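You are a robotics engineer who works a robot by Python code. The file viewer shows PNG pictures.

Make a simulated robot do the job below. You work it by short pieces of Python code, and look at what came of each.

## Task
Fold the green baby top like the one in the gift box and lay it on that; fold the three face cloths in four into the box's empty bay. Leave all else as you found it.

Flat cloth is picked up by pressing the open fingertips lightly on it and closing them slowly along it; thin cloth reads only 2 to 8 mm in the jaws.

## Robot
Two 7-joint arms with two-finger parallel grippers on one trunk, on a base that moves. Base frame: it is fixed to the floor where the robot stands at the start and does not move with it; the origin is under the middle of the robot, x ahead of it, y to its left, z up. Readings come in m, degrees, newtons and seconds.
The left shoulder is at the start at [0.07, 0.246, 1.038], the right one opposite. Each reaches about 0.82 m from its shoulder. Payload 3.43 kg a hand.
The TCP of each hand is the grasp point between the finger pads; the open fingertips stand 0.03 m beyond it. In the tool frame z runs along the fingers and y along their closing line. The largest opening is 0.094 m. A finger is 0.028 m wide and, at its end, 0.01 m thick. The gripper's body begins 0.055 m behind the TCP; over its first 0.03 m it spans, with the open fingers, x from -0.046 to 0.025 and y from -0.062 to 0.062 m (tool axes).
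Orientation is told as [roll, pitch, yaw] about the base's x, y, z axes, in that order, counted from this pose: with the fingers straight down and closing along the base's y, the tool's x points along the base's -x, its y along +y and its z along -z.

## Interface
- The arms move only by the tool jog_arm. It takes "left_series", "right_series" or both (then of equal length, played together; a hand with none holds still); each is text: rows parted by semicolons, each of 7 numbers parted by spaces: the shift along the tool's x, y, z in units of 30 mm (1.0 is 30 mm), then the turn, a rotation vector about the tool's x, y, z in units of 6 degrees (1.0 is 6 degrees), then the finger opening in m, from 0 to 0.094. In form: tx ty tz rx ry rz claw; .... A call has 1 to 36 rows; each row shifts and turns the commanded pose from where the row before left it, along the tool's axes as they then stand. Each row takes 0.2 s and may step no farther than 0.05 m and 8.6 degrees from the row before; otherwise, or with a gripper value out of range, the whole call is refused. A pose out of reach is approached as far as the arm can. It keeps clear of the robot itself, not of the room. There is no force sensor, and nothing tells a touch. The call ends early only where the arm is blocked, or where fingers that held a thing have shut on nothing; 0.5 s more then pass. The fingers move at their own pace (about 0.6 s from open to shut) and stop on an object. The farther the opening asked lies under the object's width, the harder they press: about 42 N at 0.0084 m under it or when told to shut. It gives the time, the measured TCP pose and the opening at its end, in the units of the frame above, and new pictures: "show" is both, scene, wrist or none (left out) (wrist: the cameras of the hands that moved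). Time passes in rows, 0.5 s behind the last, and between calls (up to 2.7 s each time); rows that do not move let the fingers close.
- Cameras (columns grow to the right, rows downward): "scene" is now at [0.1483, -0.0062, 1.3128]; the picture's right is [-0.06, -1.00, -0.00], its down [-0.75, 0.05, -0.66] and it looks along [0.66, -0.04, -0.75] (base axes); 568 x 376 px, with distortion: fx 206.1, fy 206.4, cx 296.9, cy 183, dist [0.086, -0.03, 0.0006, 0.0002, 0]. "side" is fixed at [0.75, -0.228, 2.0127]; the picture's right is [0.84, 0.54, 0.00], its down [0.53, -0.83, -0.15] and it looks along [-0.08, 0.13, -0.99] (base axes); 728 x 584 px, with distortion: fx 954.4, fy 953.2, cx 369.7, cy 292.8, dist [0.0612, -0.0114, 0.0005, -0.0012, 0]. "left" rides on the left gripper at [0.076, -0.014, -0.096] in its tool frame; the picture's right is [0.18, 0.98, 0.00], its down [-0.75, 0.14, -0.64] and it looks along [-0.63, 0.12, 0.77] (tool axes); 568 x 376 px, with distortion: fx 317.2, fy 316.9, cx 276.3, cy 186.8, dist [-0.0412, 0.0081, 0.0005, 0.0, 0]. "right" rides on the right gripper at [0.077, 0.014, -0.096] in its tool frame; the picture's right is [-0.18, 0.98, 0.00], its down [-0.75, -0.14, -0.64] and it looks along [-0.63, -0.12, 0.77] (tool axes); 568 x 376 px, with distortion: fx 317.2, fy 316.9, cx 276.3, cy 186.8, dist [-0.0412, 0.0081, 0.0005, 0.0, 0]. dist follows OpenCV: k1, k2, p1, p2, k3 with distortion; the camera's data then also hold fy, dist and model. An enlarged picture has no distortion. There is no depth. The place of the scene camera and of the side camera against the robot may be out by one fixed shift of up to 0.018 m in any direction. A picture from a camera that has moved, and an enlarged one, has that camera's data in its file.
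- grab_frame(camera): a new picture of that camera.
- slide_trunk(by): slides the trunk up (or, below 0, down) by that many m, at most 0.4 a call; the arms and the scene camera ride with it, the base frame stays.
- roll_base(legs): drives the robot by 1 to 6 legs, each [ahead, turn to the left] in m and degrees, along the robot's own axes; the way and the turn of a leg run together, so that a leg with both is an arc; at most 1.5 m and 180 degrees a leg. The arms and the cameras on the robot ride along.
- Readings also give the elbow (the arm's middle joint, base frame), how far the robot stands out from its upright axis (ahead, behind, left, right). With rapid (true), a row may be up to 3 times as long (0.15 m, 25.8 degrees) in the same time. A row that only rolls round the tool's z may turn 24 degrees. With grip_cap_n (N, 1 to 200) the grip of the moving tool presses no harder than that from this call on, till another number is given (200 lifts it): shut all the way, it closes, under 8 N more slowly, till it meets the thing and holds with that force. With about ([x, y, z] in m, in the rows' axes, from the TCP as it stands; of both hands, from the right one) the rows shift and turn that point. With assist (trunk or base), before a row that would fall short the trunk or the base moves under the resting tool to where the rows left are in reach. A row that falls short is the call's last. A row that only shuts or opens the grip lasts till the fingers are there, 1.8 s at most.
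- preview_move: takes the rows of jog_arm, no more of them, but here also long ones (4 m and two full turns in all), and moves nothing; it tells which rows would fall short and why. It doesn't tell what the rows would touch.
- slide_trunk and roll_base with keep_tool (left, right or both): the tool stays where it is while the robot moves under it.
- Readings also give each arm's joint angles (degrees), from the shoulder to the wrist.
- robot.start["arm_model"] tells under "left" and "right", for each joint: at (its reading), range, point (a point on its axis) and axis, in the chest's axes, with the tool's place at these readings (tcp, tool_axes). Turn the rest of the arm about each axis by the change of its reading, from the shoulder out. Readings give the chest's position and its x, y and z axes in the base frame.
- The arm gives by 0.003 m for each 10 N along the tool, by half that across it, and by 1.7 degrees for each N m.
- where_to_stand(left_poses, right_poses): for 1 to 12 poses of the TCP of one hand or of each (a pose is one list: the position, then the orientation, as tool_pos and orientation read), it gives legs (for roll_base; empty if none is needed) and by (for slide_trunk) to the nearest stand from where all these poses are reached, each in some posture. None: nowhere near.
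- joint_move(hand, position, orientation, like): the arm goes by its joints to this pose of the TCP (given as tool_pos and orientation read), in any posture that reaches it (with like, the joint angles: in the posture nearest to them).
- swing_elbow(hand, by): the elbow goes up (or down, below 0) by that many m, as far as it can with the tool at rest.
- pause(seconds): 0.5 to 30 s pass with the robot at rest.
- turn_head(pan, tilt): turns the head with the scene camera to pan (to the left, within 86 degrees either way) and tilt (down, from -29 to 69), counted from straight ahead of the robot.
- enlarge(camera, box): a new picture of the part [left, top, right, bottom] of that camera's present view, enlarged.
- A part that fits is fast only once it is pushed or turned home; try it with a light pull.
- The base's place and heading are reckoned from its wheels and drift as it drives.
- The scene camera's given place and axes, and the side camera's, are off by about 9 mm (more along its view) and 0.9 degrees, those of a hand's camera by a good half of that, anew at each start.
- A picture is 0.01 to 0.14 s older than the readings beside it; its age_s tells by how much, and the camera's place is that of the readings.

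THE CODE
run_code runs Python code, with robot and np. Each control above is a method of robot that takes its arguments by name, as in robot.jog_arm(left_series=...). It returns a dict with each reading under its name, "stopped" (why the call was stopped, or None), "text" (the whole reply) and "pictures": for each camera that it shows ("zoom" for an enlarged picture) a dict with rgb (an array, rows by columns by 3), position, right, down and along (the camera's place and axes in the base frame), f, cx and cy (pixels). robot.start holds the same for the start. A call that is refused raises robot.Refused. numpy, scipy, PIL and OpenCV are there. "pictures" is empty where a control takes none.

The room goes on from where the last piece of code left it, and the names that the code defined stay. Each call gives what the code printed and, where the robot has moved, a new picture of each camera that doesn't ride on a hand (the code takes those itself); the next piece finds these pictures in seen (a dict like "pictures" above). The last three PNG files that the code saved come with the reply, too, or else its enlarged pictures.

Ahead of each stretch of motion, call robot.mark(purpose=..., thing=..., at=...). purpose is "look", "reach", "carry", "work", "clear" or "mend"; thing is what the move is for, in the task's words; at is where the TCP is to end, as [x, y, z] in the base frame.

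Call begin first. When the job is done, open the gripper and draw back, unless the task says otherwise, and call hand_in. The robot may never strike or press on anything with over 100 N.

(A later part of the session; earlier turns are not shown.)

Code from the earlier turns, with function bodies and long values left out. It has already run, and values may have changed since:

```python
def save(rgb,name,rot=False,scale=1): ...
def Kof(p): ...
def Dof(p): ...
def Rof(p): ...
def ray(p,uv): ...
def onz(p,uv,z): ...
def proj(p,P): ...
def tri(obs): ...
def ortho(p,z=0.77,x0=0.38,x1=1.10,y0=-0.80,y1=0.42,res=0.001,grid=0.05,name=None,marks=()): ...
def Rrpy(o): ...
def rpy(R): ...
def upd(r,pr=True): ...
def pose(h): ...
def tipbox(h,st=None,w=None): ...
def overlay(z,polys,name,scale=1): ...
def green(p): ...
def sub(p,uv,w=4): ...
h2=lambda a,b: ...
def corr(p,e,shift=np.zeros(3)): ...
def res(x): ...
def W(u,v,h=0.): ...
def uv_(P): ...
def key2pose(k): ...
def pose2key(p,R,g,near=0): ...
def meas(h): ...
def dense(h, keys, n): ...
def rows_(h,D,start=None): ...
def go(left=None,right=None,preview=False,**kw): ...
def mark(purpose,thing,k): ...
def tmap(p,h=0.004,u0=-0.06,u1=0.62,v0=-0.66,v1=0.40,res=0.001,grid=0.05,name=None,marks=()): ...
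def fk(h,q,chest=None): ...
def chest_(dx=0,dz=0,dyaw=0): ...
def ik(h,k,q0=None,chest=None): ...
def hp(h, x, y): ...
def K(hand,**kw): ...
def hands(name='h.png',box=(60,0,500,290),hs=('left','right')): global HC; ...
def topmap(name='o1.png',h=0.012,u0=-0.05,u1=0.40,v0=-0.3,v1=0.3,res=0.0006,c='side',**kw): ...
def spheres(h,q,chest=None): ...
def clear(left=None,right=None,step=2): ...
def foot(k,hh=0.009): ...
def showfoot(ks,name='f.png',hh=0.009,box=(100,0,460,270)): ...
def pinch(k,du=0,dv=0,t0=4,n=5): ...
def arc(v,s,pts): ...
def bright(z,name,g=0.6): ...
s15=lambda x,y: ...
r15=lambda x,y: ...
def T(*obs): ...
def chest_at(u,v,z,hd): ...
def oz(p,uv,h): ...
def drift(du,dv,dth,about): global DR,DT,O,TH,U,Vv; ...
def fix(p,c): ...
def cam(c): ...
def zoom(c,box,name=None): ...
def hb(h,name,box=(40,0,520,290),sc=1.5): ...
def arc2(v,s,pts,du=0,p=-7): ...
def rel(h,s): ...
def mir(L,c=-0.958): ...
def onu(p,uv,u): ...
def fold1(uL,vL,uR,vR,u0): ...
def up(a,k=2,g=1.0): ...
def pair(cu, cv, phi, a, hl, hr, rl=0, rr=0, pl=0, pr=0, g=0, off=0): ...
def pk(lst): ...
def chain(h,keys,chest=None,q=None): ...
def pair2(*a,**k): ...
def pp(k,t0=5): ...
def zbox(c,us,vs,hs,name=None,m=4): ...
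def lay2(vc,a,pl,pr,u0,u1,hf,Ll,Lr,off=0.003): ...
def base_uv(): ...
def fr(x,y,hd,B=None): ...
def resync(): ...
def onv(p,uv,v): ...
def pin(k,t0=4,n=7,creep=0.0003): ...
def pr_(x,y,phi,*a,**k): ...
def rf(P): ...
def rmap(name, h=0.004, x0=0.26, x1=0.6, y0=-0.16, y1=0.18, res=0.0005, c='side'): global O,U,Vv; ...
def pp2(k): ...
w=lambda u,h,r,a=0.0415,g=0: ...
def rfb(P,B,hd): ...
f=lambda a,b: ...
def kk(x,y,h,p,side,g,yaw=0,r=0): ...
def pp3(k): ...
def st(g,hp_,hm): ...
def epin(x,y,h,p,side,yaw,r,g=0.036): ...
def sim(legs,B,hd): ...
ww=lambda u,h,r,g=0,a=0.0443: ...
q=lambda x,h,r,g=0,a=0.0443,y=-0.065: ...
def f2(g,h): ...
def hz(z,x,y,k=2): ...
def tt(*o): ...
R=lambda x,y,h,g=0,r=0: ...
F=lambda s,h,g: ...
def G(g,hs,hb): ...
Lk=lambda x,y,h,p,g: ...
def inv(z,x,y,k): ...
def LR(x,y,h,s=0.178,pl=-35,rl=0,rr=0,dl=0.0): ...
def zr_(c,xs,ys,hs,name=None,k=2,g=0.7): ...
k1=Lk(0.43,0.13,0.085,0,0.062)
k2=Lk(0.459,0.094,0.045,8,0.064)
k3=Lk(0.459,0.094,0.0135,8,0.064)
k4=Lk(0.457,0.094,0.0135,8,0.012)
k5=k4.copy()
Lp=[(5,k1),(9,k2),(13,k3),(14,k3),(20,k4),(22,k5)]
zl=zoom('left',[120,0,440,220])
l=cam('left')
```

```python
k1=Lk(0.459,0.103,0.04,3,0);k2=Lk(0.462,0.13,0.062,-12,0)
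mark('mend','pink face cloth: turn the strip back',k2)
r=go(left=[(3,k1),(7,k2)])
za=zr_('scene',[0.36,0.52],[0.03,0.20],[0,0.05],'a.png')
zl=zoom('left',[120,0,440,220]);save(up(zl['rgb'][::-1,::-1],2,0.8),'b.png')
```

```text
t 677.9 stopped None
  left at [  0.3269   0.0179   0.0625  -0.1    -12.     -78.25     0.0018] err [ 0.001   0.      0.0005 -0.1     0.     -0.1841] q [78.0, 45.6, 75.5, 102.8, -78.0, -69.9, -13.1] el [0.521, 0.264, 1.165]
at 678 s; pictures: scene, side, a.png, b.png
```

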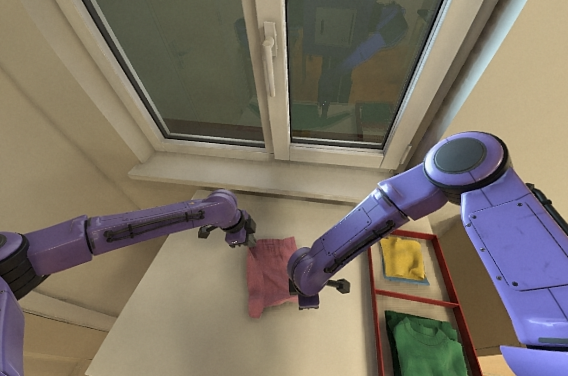

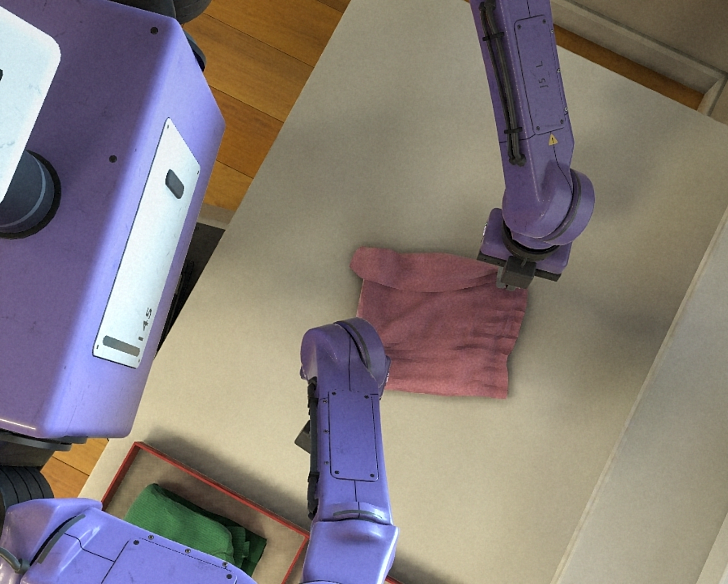

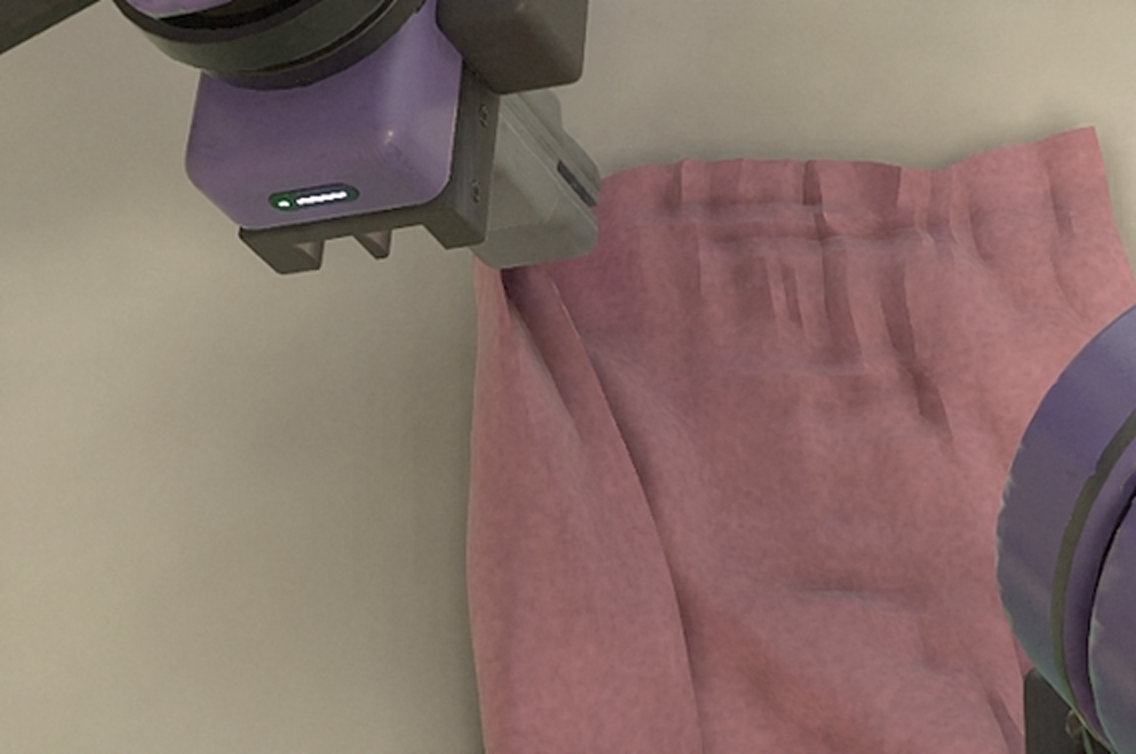

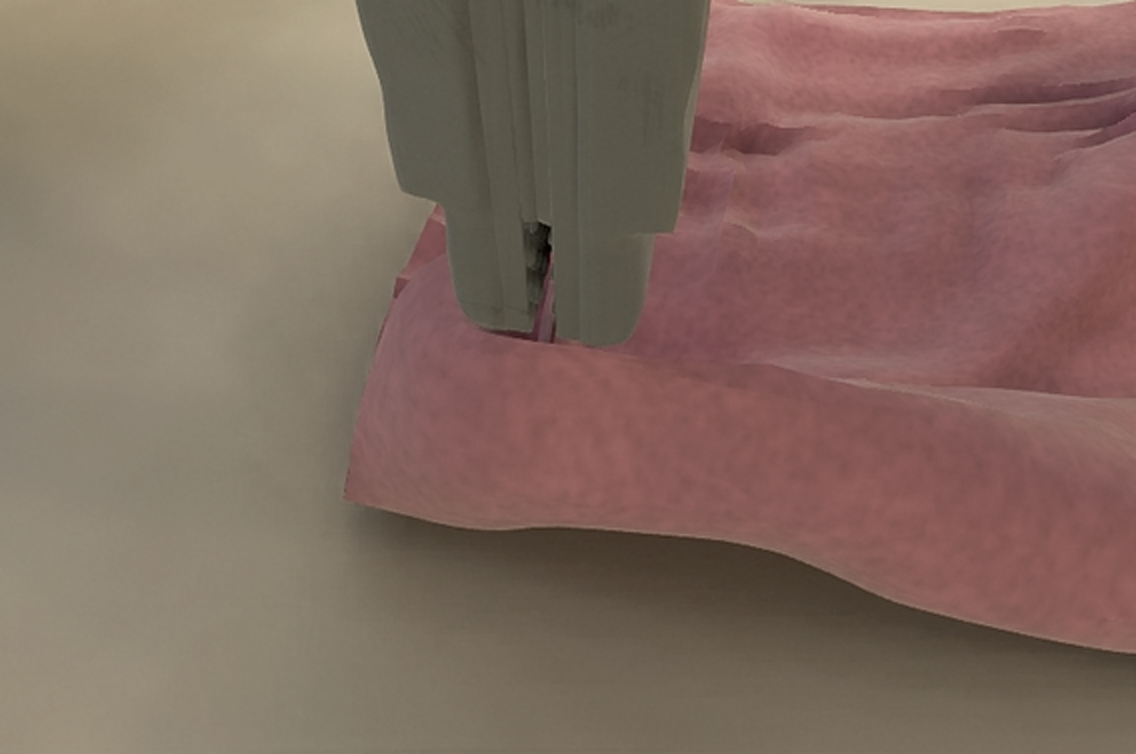

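```python
k1=Lk(0.466,0.175,0.058,-28,0);k2=Lk(0.466,0.205,0.035,-38,0)
mark('mend','pink face cloth: turn the strip back',k2)
r=go(left=[(5,k1),(10,k2)]);print(rf(meas('right')))
z=rmap('a.png',h=0.006,x0=0.22,x1=0.56,y0=-0.08,y1=0.26,res=0.0003)
za=zr_('scene',[0.36,0.52],[0.0,0.25],[0,0.05],'c.png')
zl=zoom('left',[120,0,440,220]);save(up(zl['rgb'][::-1,::-1],2,0.8),'b.png')
```

```text
t 680.5 stopped None
  left at [  0.3148   0.0914   0.0345  -0.2    -38.     -77.95     0.0018] err [ 0.0005 -0.0007 -0.0005 -0.2     0.      0.1159] q [60.5, 61.4, 87.1, 92.4, -48.8, -54.9, -66.0] el [0.435, 0.292, 1.136]
[  0.3049  -0.0348   0.0298  -0.2      0.     102.05     0.0023]
at 681 s; pictures: scene, side, a.png, c.png, b.png
```

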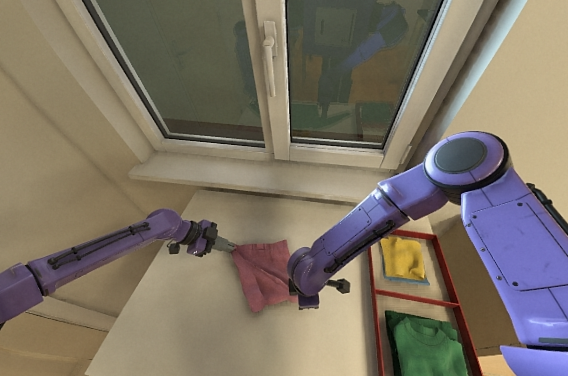

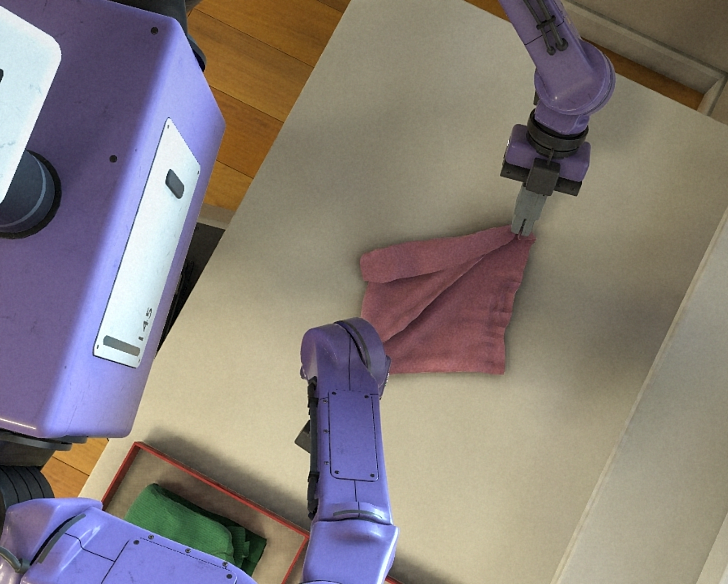

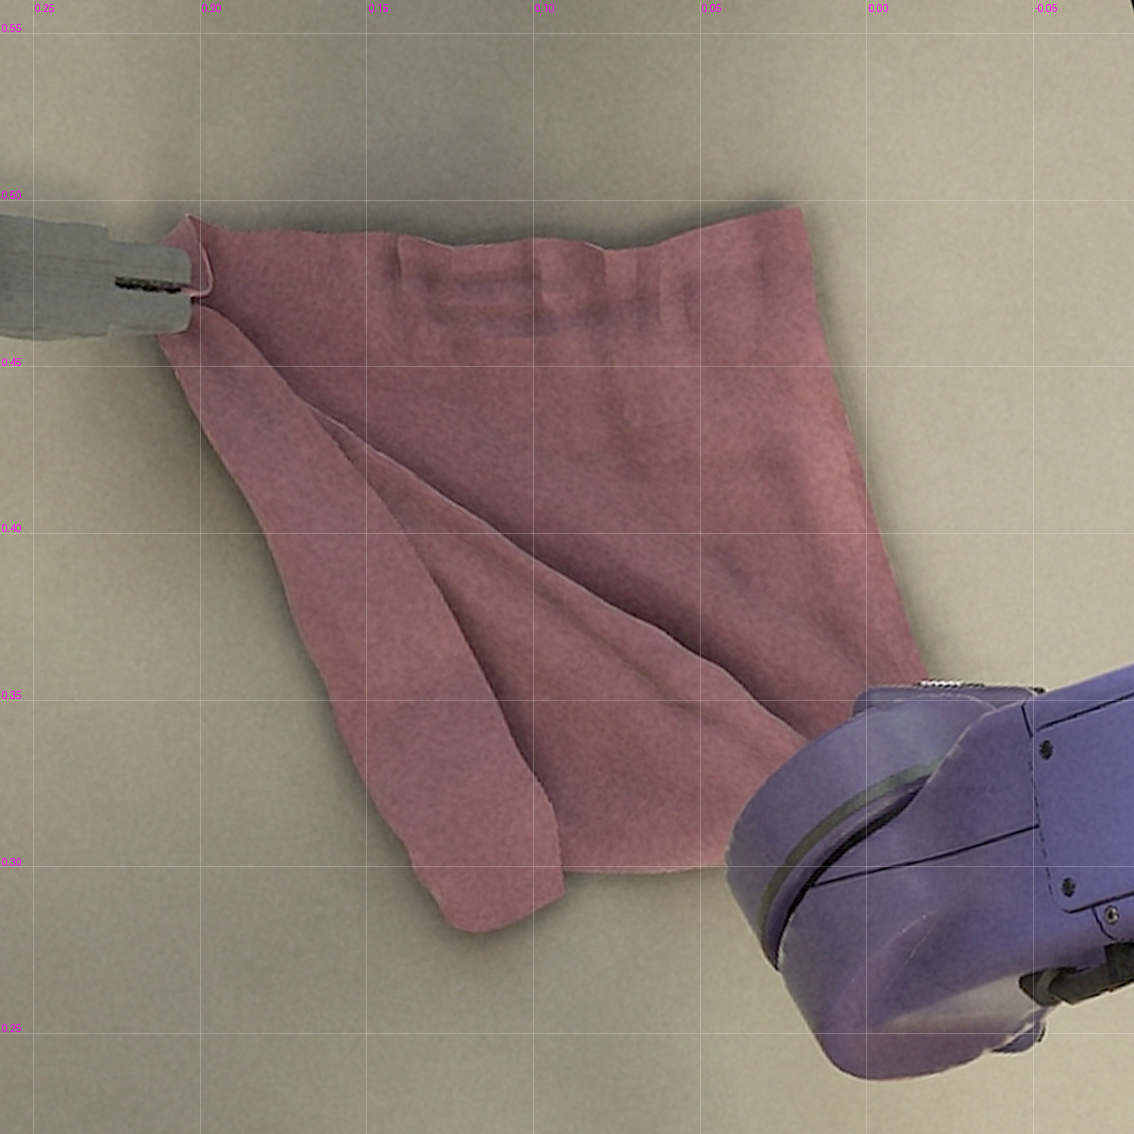

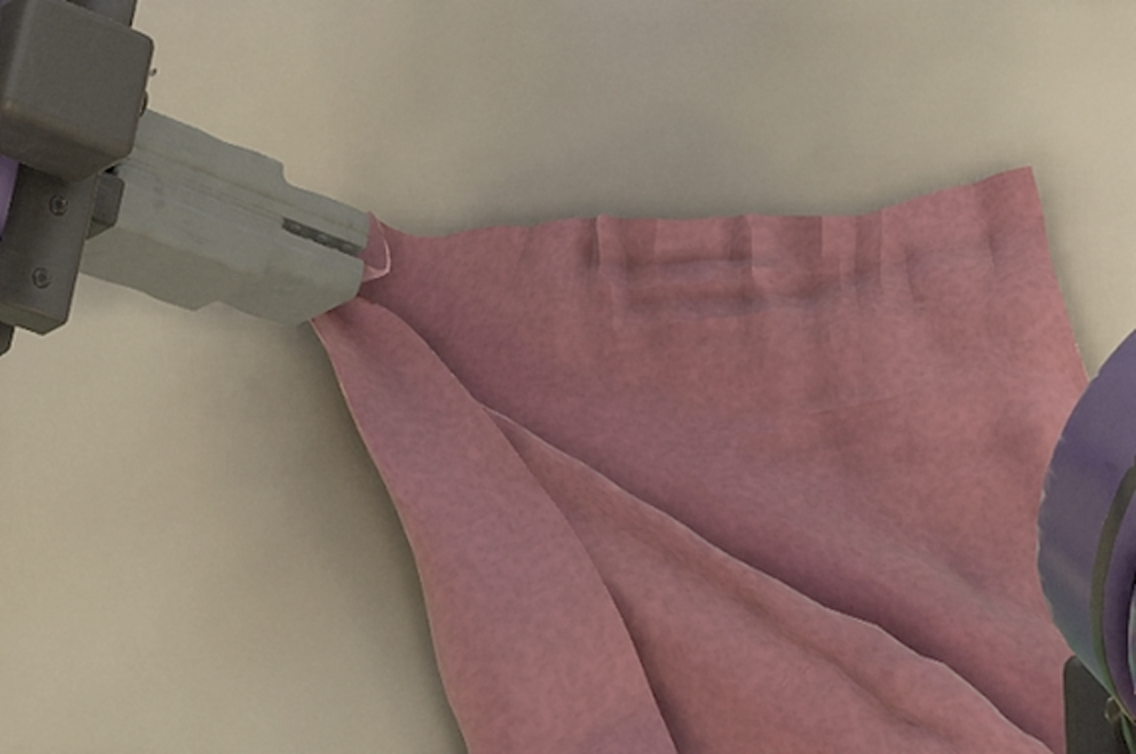

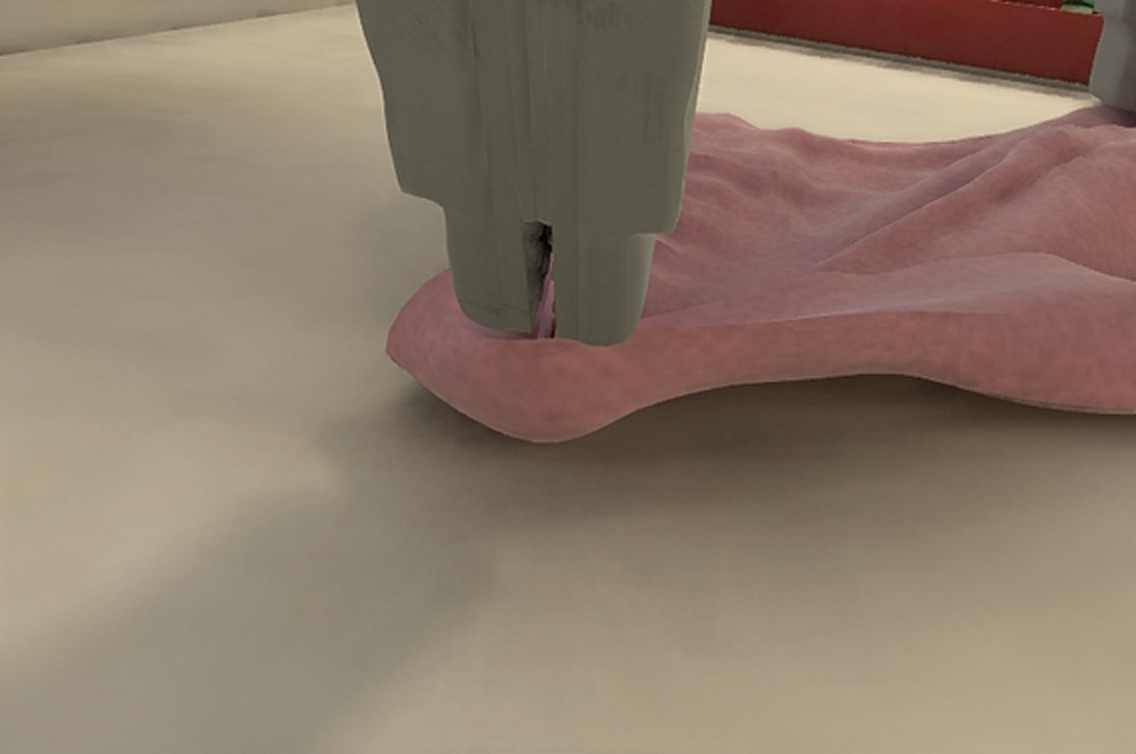

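```python
Rk=lambda x,y,h,g,yaw=0,p=0,r=0:kk(x,y,h,p,'right',g,yaw,r)
k1=Rk(0.305,-0.035,0.028,0.02);k2=Rk(0.315,-0.035,0.065,0.03);k3=Rk(0.41,0.005,0.075,0.04,7);k4=Rk(0.469,0.0295,0.03,0.04,12)
Rp=[(3,k1),(6,k2),(11,k3),(16,k4)]
clear(right=Rp,step=3)
mark('mend','pink face cloth: take the far right corner',k4)
r=go(right=Rp)
zr=zoom('right',[120,0,440,220]);save(up(zr['rgb'][::-1,::-1],2,1.0),'b.png')
z=rmap('a.png',h=0.004,x0=0.40,x1=0.54,y0=-0.04,y1=0.10,res=0.0002,c='right')
z=rmap('c.png',h=0.006,x0=0.22,x1=0.56,y0=-0.08,y1=0.26,res=0.0004)
```

```text
clearance [0.235, 0.23, 0.187, 0.146, 0.122, 0.12]
t 684.5 stopped None
  right at [  0.3528  -0.0793   0.0305   0.2     -0.1    114.05     0.041 ] err [-0.0007 -0.0003  0.0005  0.2    -0.1     0.1159] q [88.9, 1.8, 55.7, 76.9, -64.2, -66.2, -11.0] el [0.795, -0.346, 1.197]
at 684 s; pictures: scene, side, b.png, a.png, c.png
```

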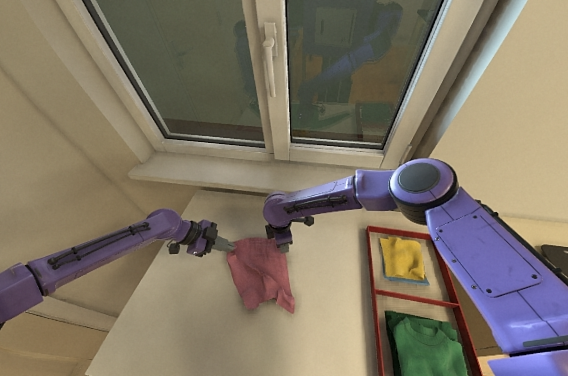

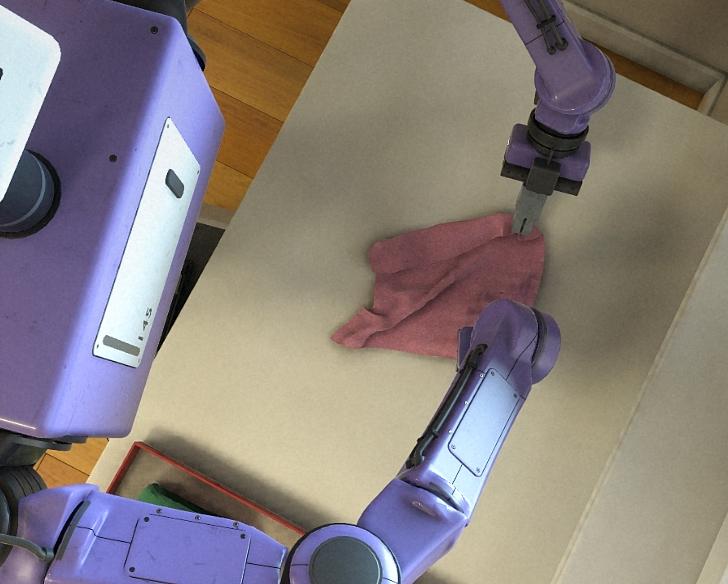

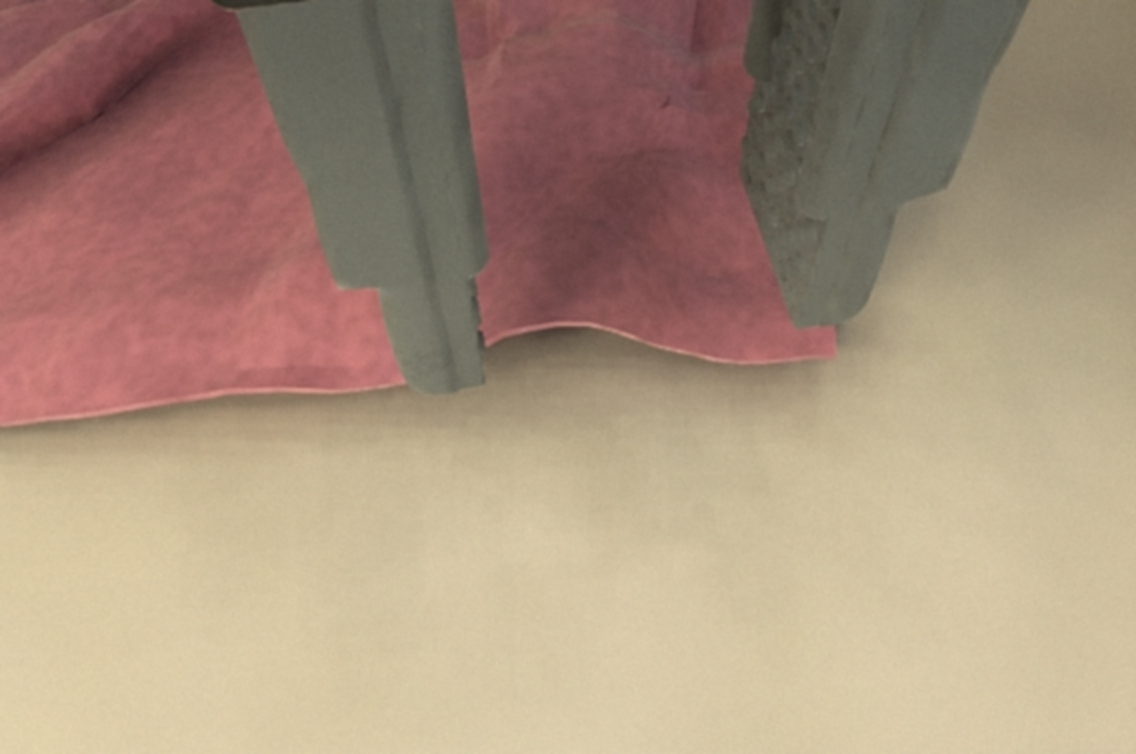

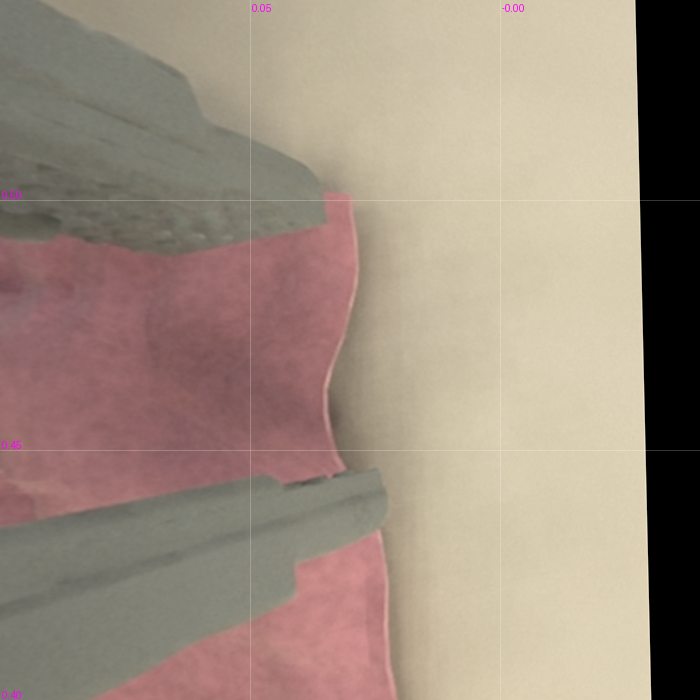

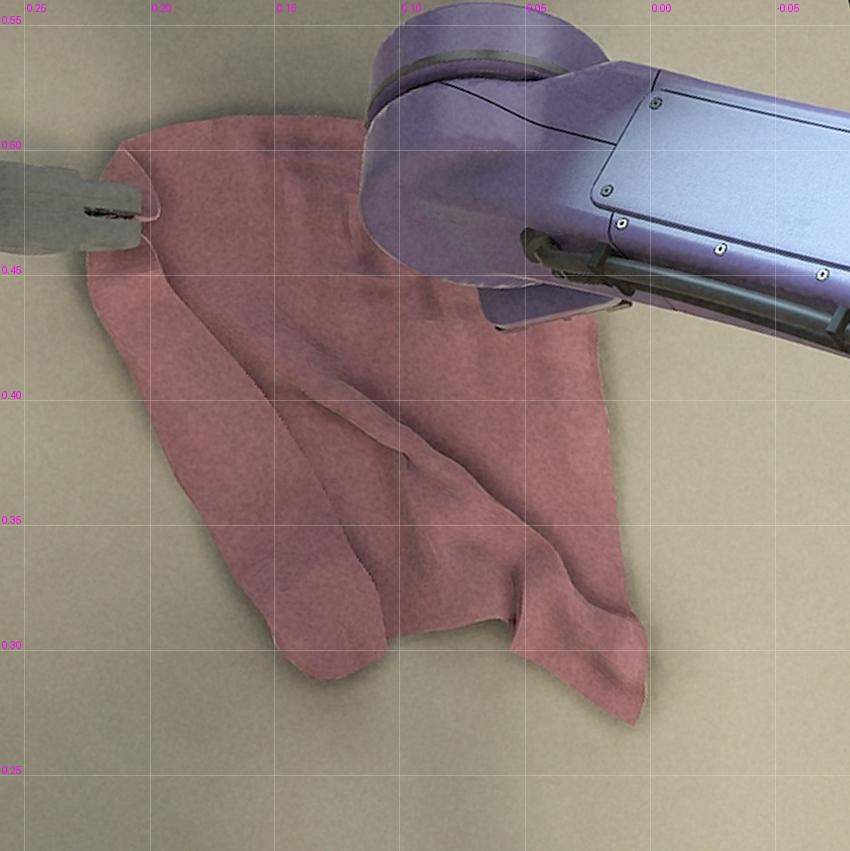

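```python
k=Rk(0.475,0.042,0.0048,0.039,3)
r=go(right=pp2(k))
zr=zoom('right',[120,0,440,220]);save(up(zr['rgb'][::-1,::-1],2,1.0),'b.png')
z=rmap('c.png',h=0.006,x0=0.22,x1=0.56,y0=-0.08,y1=0.26,res=0.0004,c='scene')
```

```text
t 689.5 stopped None
  right at [  0.3557  -0.065    0.0067  -0.1     -0.2    104.75     0.0025] err [-0.0011  0.0005  0.0009 -0.1    -0.2    -0.1841] q [85.8, -2.3, 54.3, 70.2, -63.6, -64.5, -4.3] el [0.786, -0.327, 1.179]
at 690 s; pictures: scene, side, b.png, c.png
```

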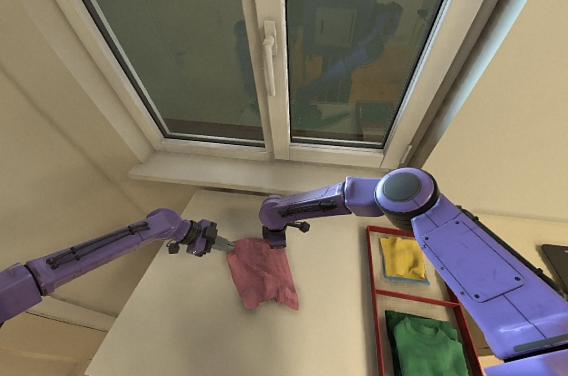

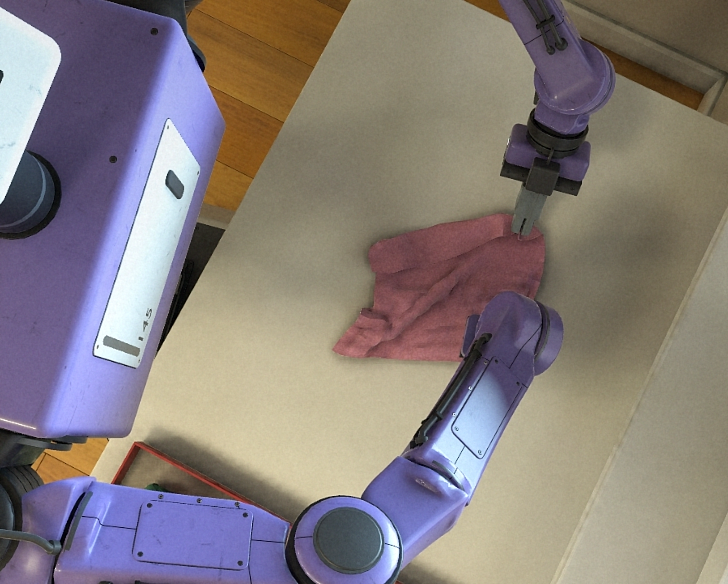

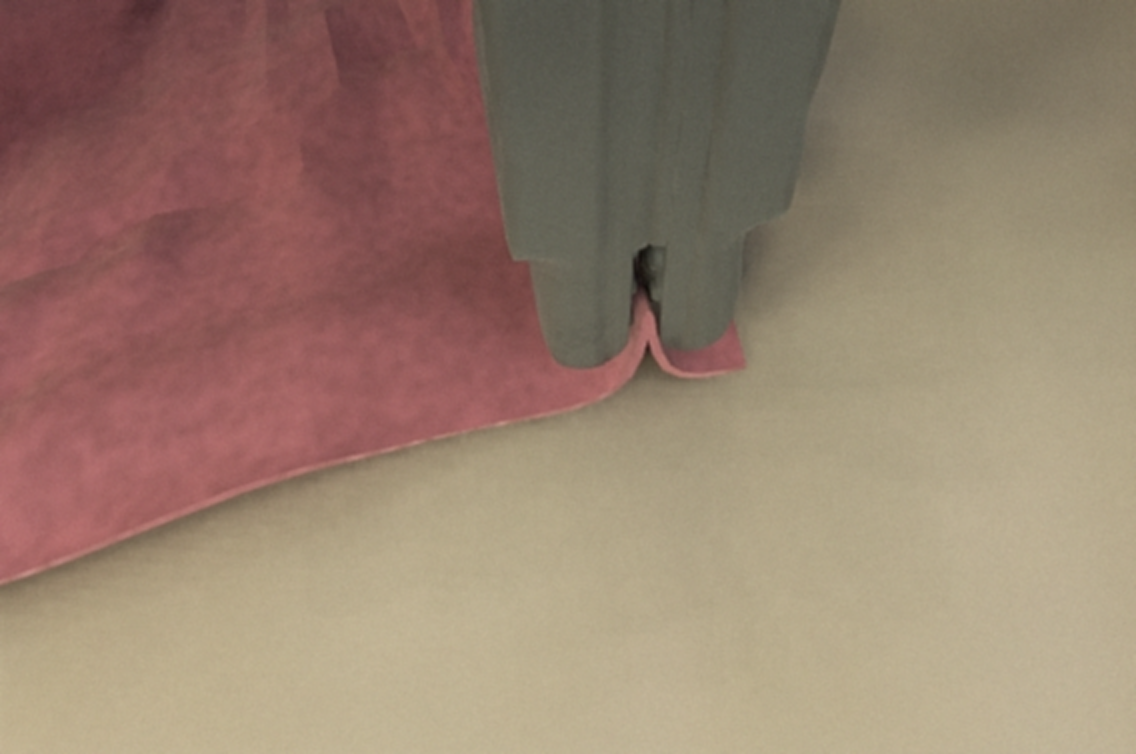

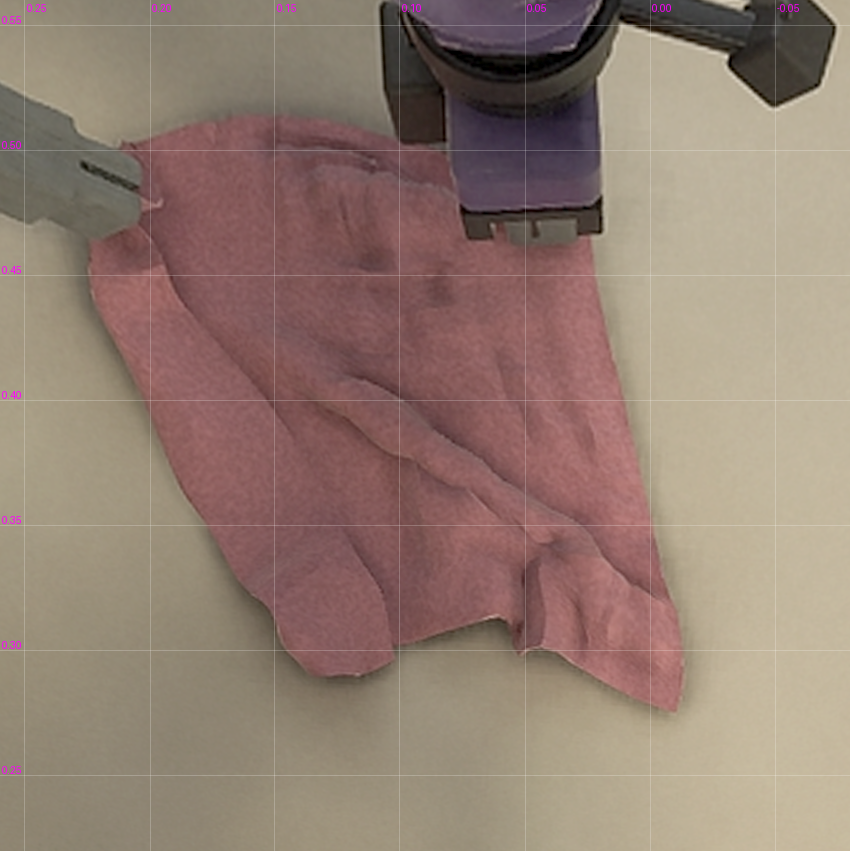

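```python
def LR(x,y,h,s=0.178,pl=-35,dl=0.0,yaw=0):
    return kk(x,y+s,h+dl,pl,'left',0,0),kk(x,y,h,0,'right',0,yaw)
P=[(4,LR(0.468,0.02,0.05,0.183,-44,0.012,2)),(9,LR(0.44,-0.025,0.16,0.203,-55,0.0)),(15,LR(0.43,-0.05,0.29,0.21,-62,-0.003))]
r=go(**pk(P),preview=True)
if 'every row' in r['text']:
    mark('mend','pink face cloth: lift it by two corners to hang free',P[-1][1][1])
    r=go(**pk(P))
    zr_('scene',[0.40,0.46],[-0.10,0.22],[0.02,0.33],'a.png',k=3)
    hands('b.png',box=(100,0,480,260))
```

```text
left max step [0.026 2.461]
right max step [0.028 0.52 ]
every row is in reach
t 693.0 stopped None
  left at [  0.2884   0.0401   0.287   -0.3    -62.1    -77.65     0.0018] err [ 0.     -0.0005 -0.     -0.3    -0.1     0.4159] q [71.6, 80.3, 98.8, 116.5, -19.0, -64.1, -60.6] el [0.358, 0.31, 1.199]
  right at [  0.3311  -0.1647   0.2897   0.       0.1    102.15     0.0023] err [-0.0006  0.0002 -0.0003  0.      0.1     0.2159] q [125.1, 25.3, 63.1, 108.7, -37.5, -85.5, 5.9] el [0.775, -0.473, 1.366]
at 694 s; pictures: scene, side, a.png, b.png
```

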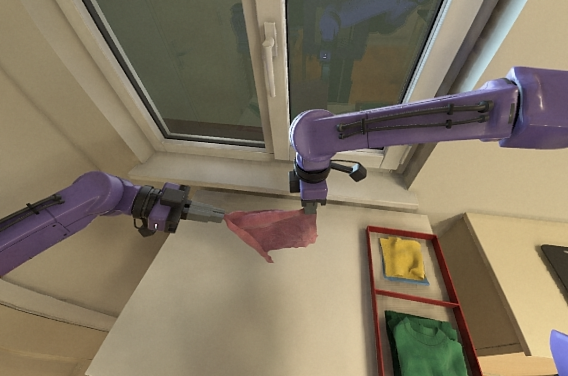

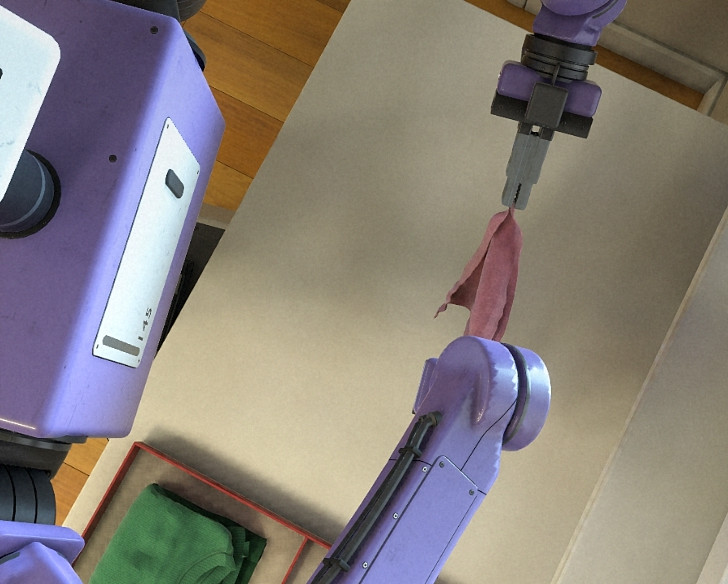

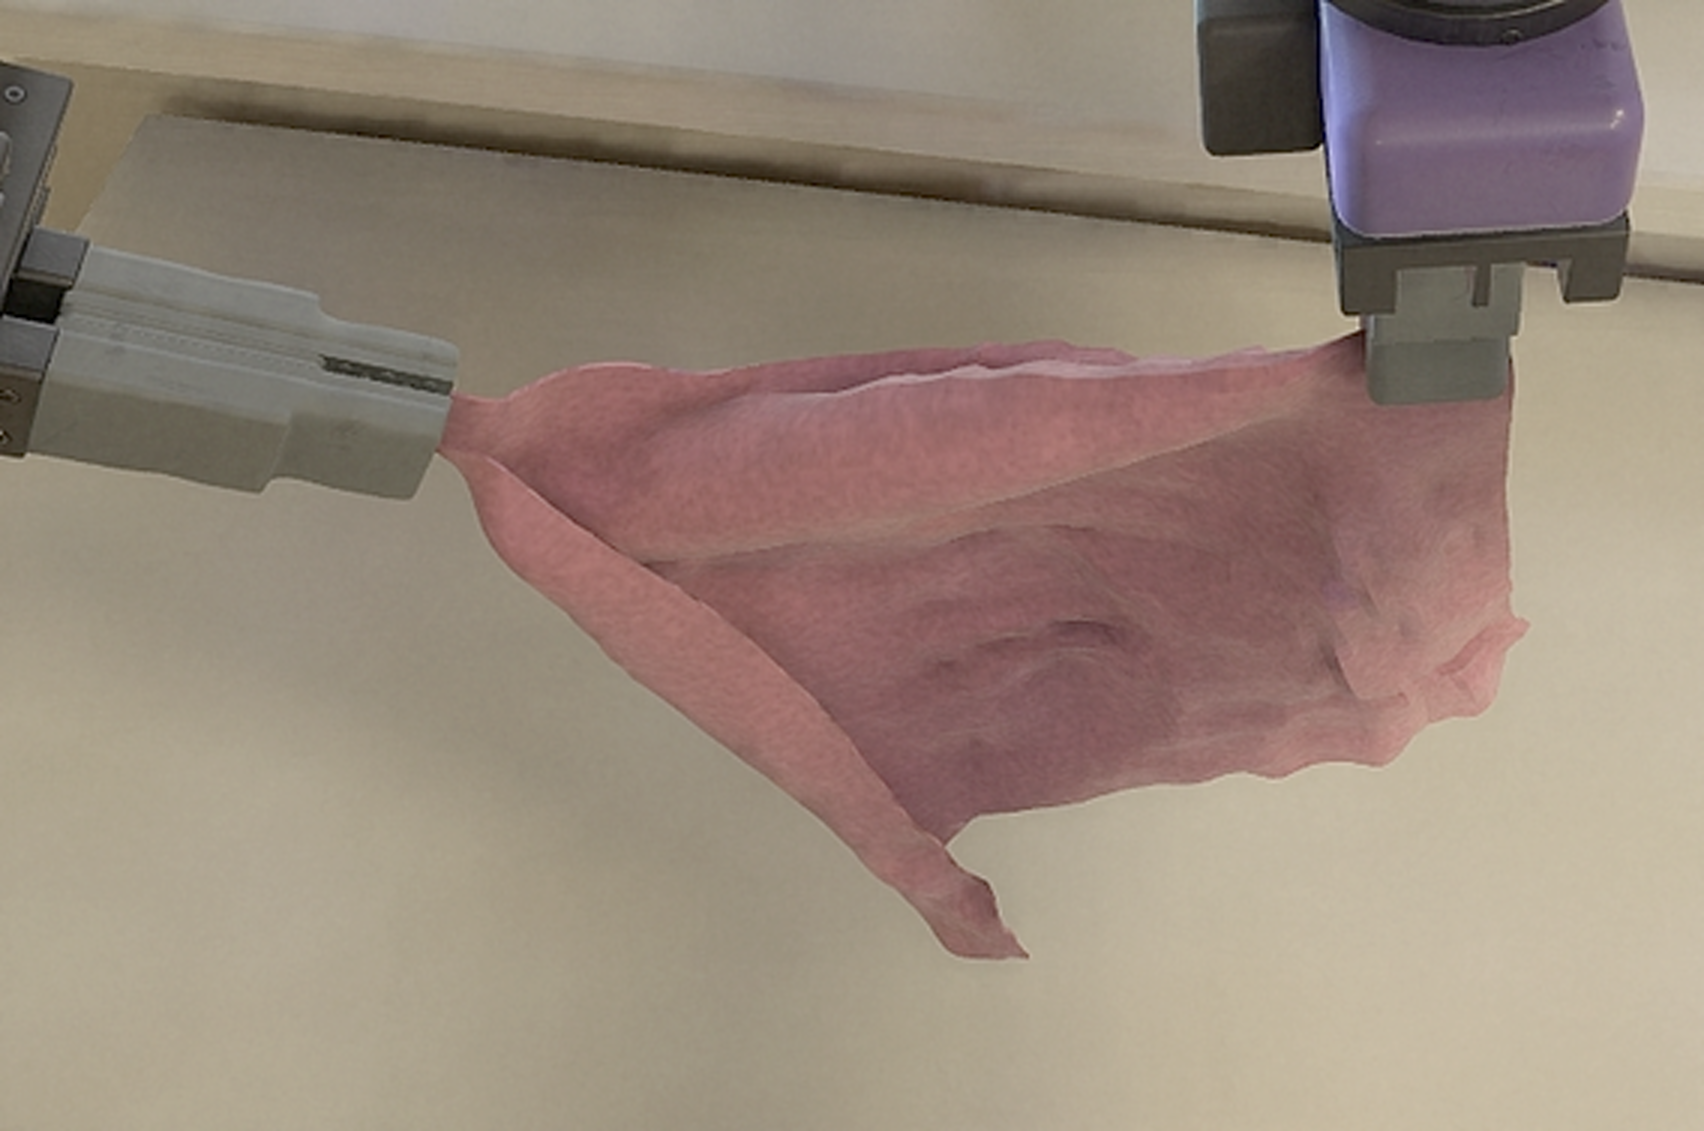

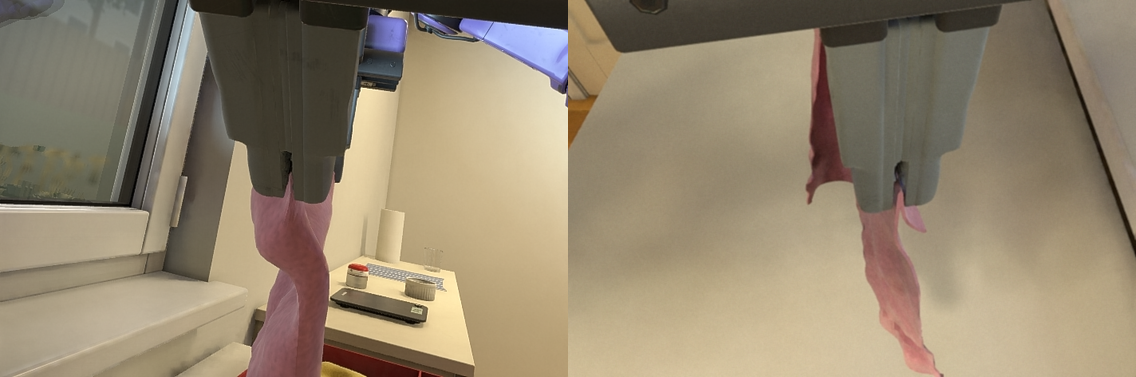

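```python
za=zr_('scene',[0.38,0.46],[-0.08,0.18],[0.02,0.31],'a.png',k=3)
zs=zr_('side',[0.36,0.46],[-0.05,0.18],[0.03,0.3],'b.png')
zr=zoom('right',[150,0,400,170]);zl=zoom('left',[150,0,400,170])
save(np.vstack([up(zl['rgb'][::-1,::-1],2,0.9),up(zr['rgb'][::-1,::-1],2,1.0)]),'c.png')
```

```text
at 696 s; pictures: a.png, b.png, c.png
```

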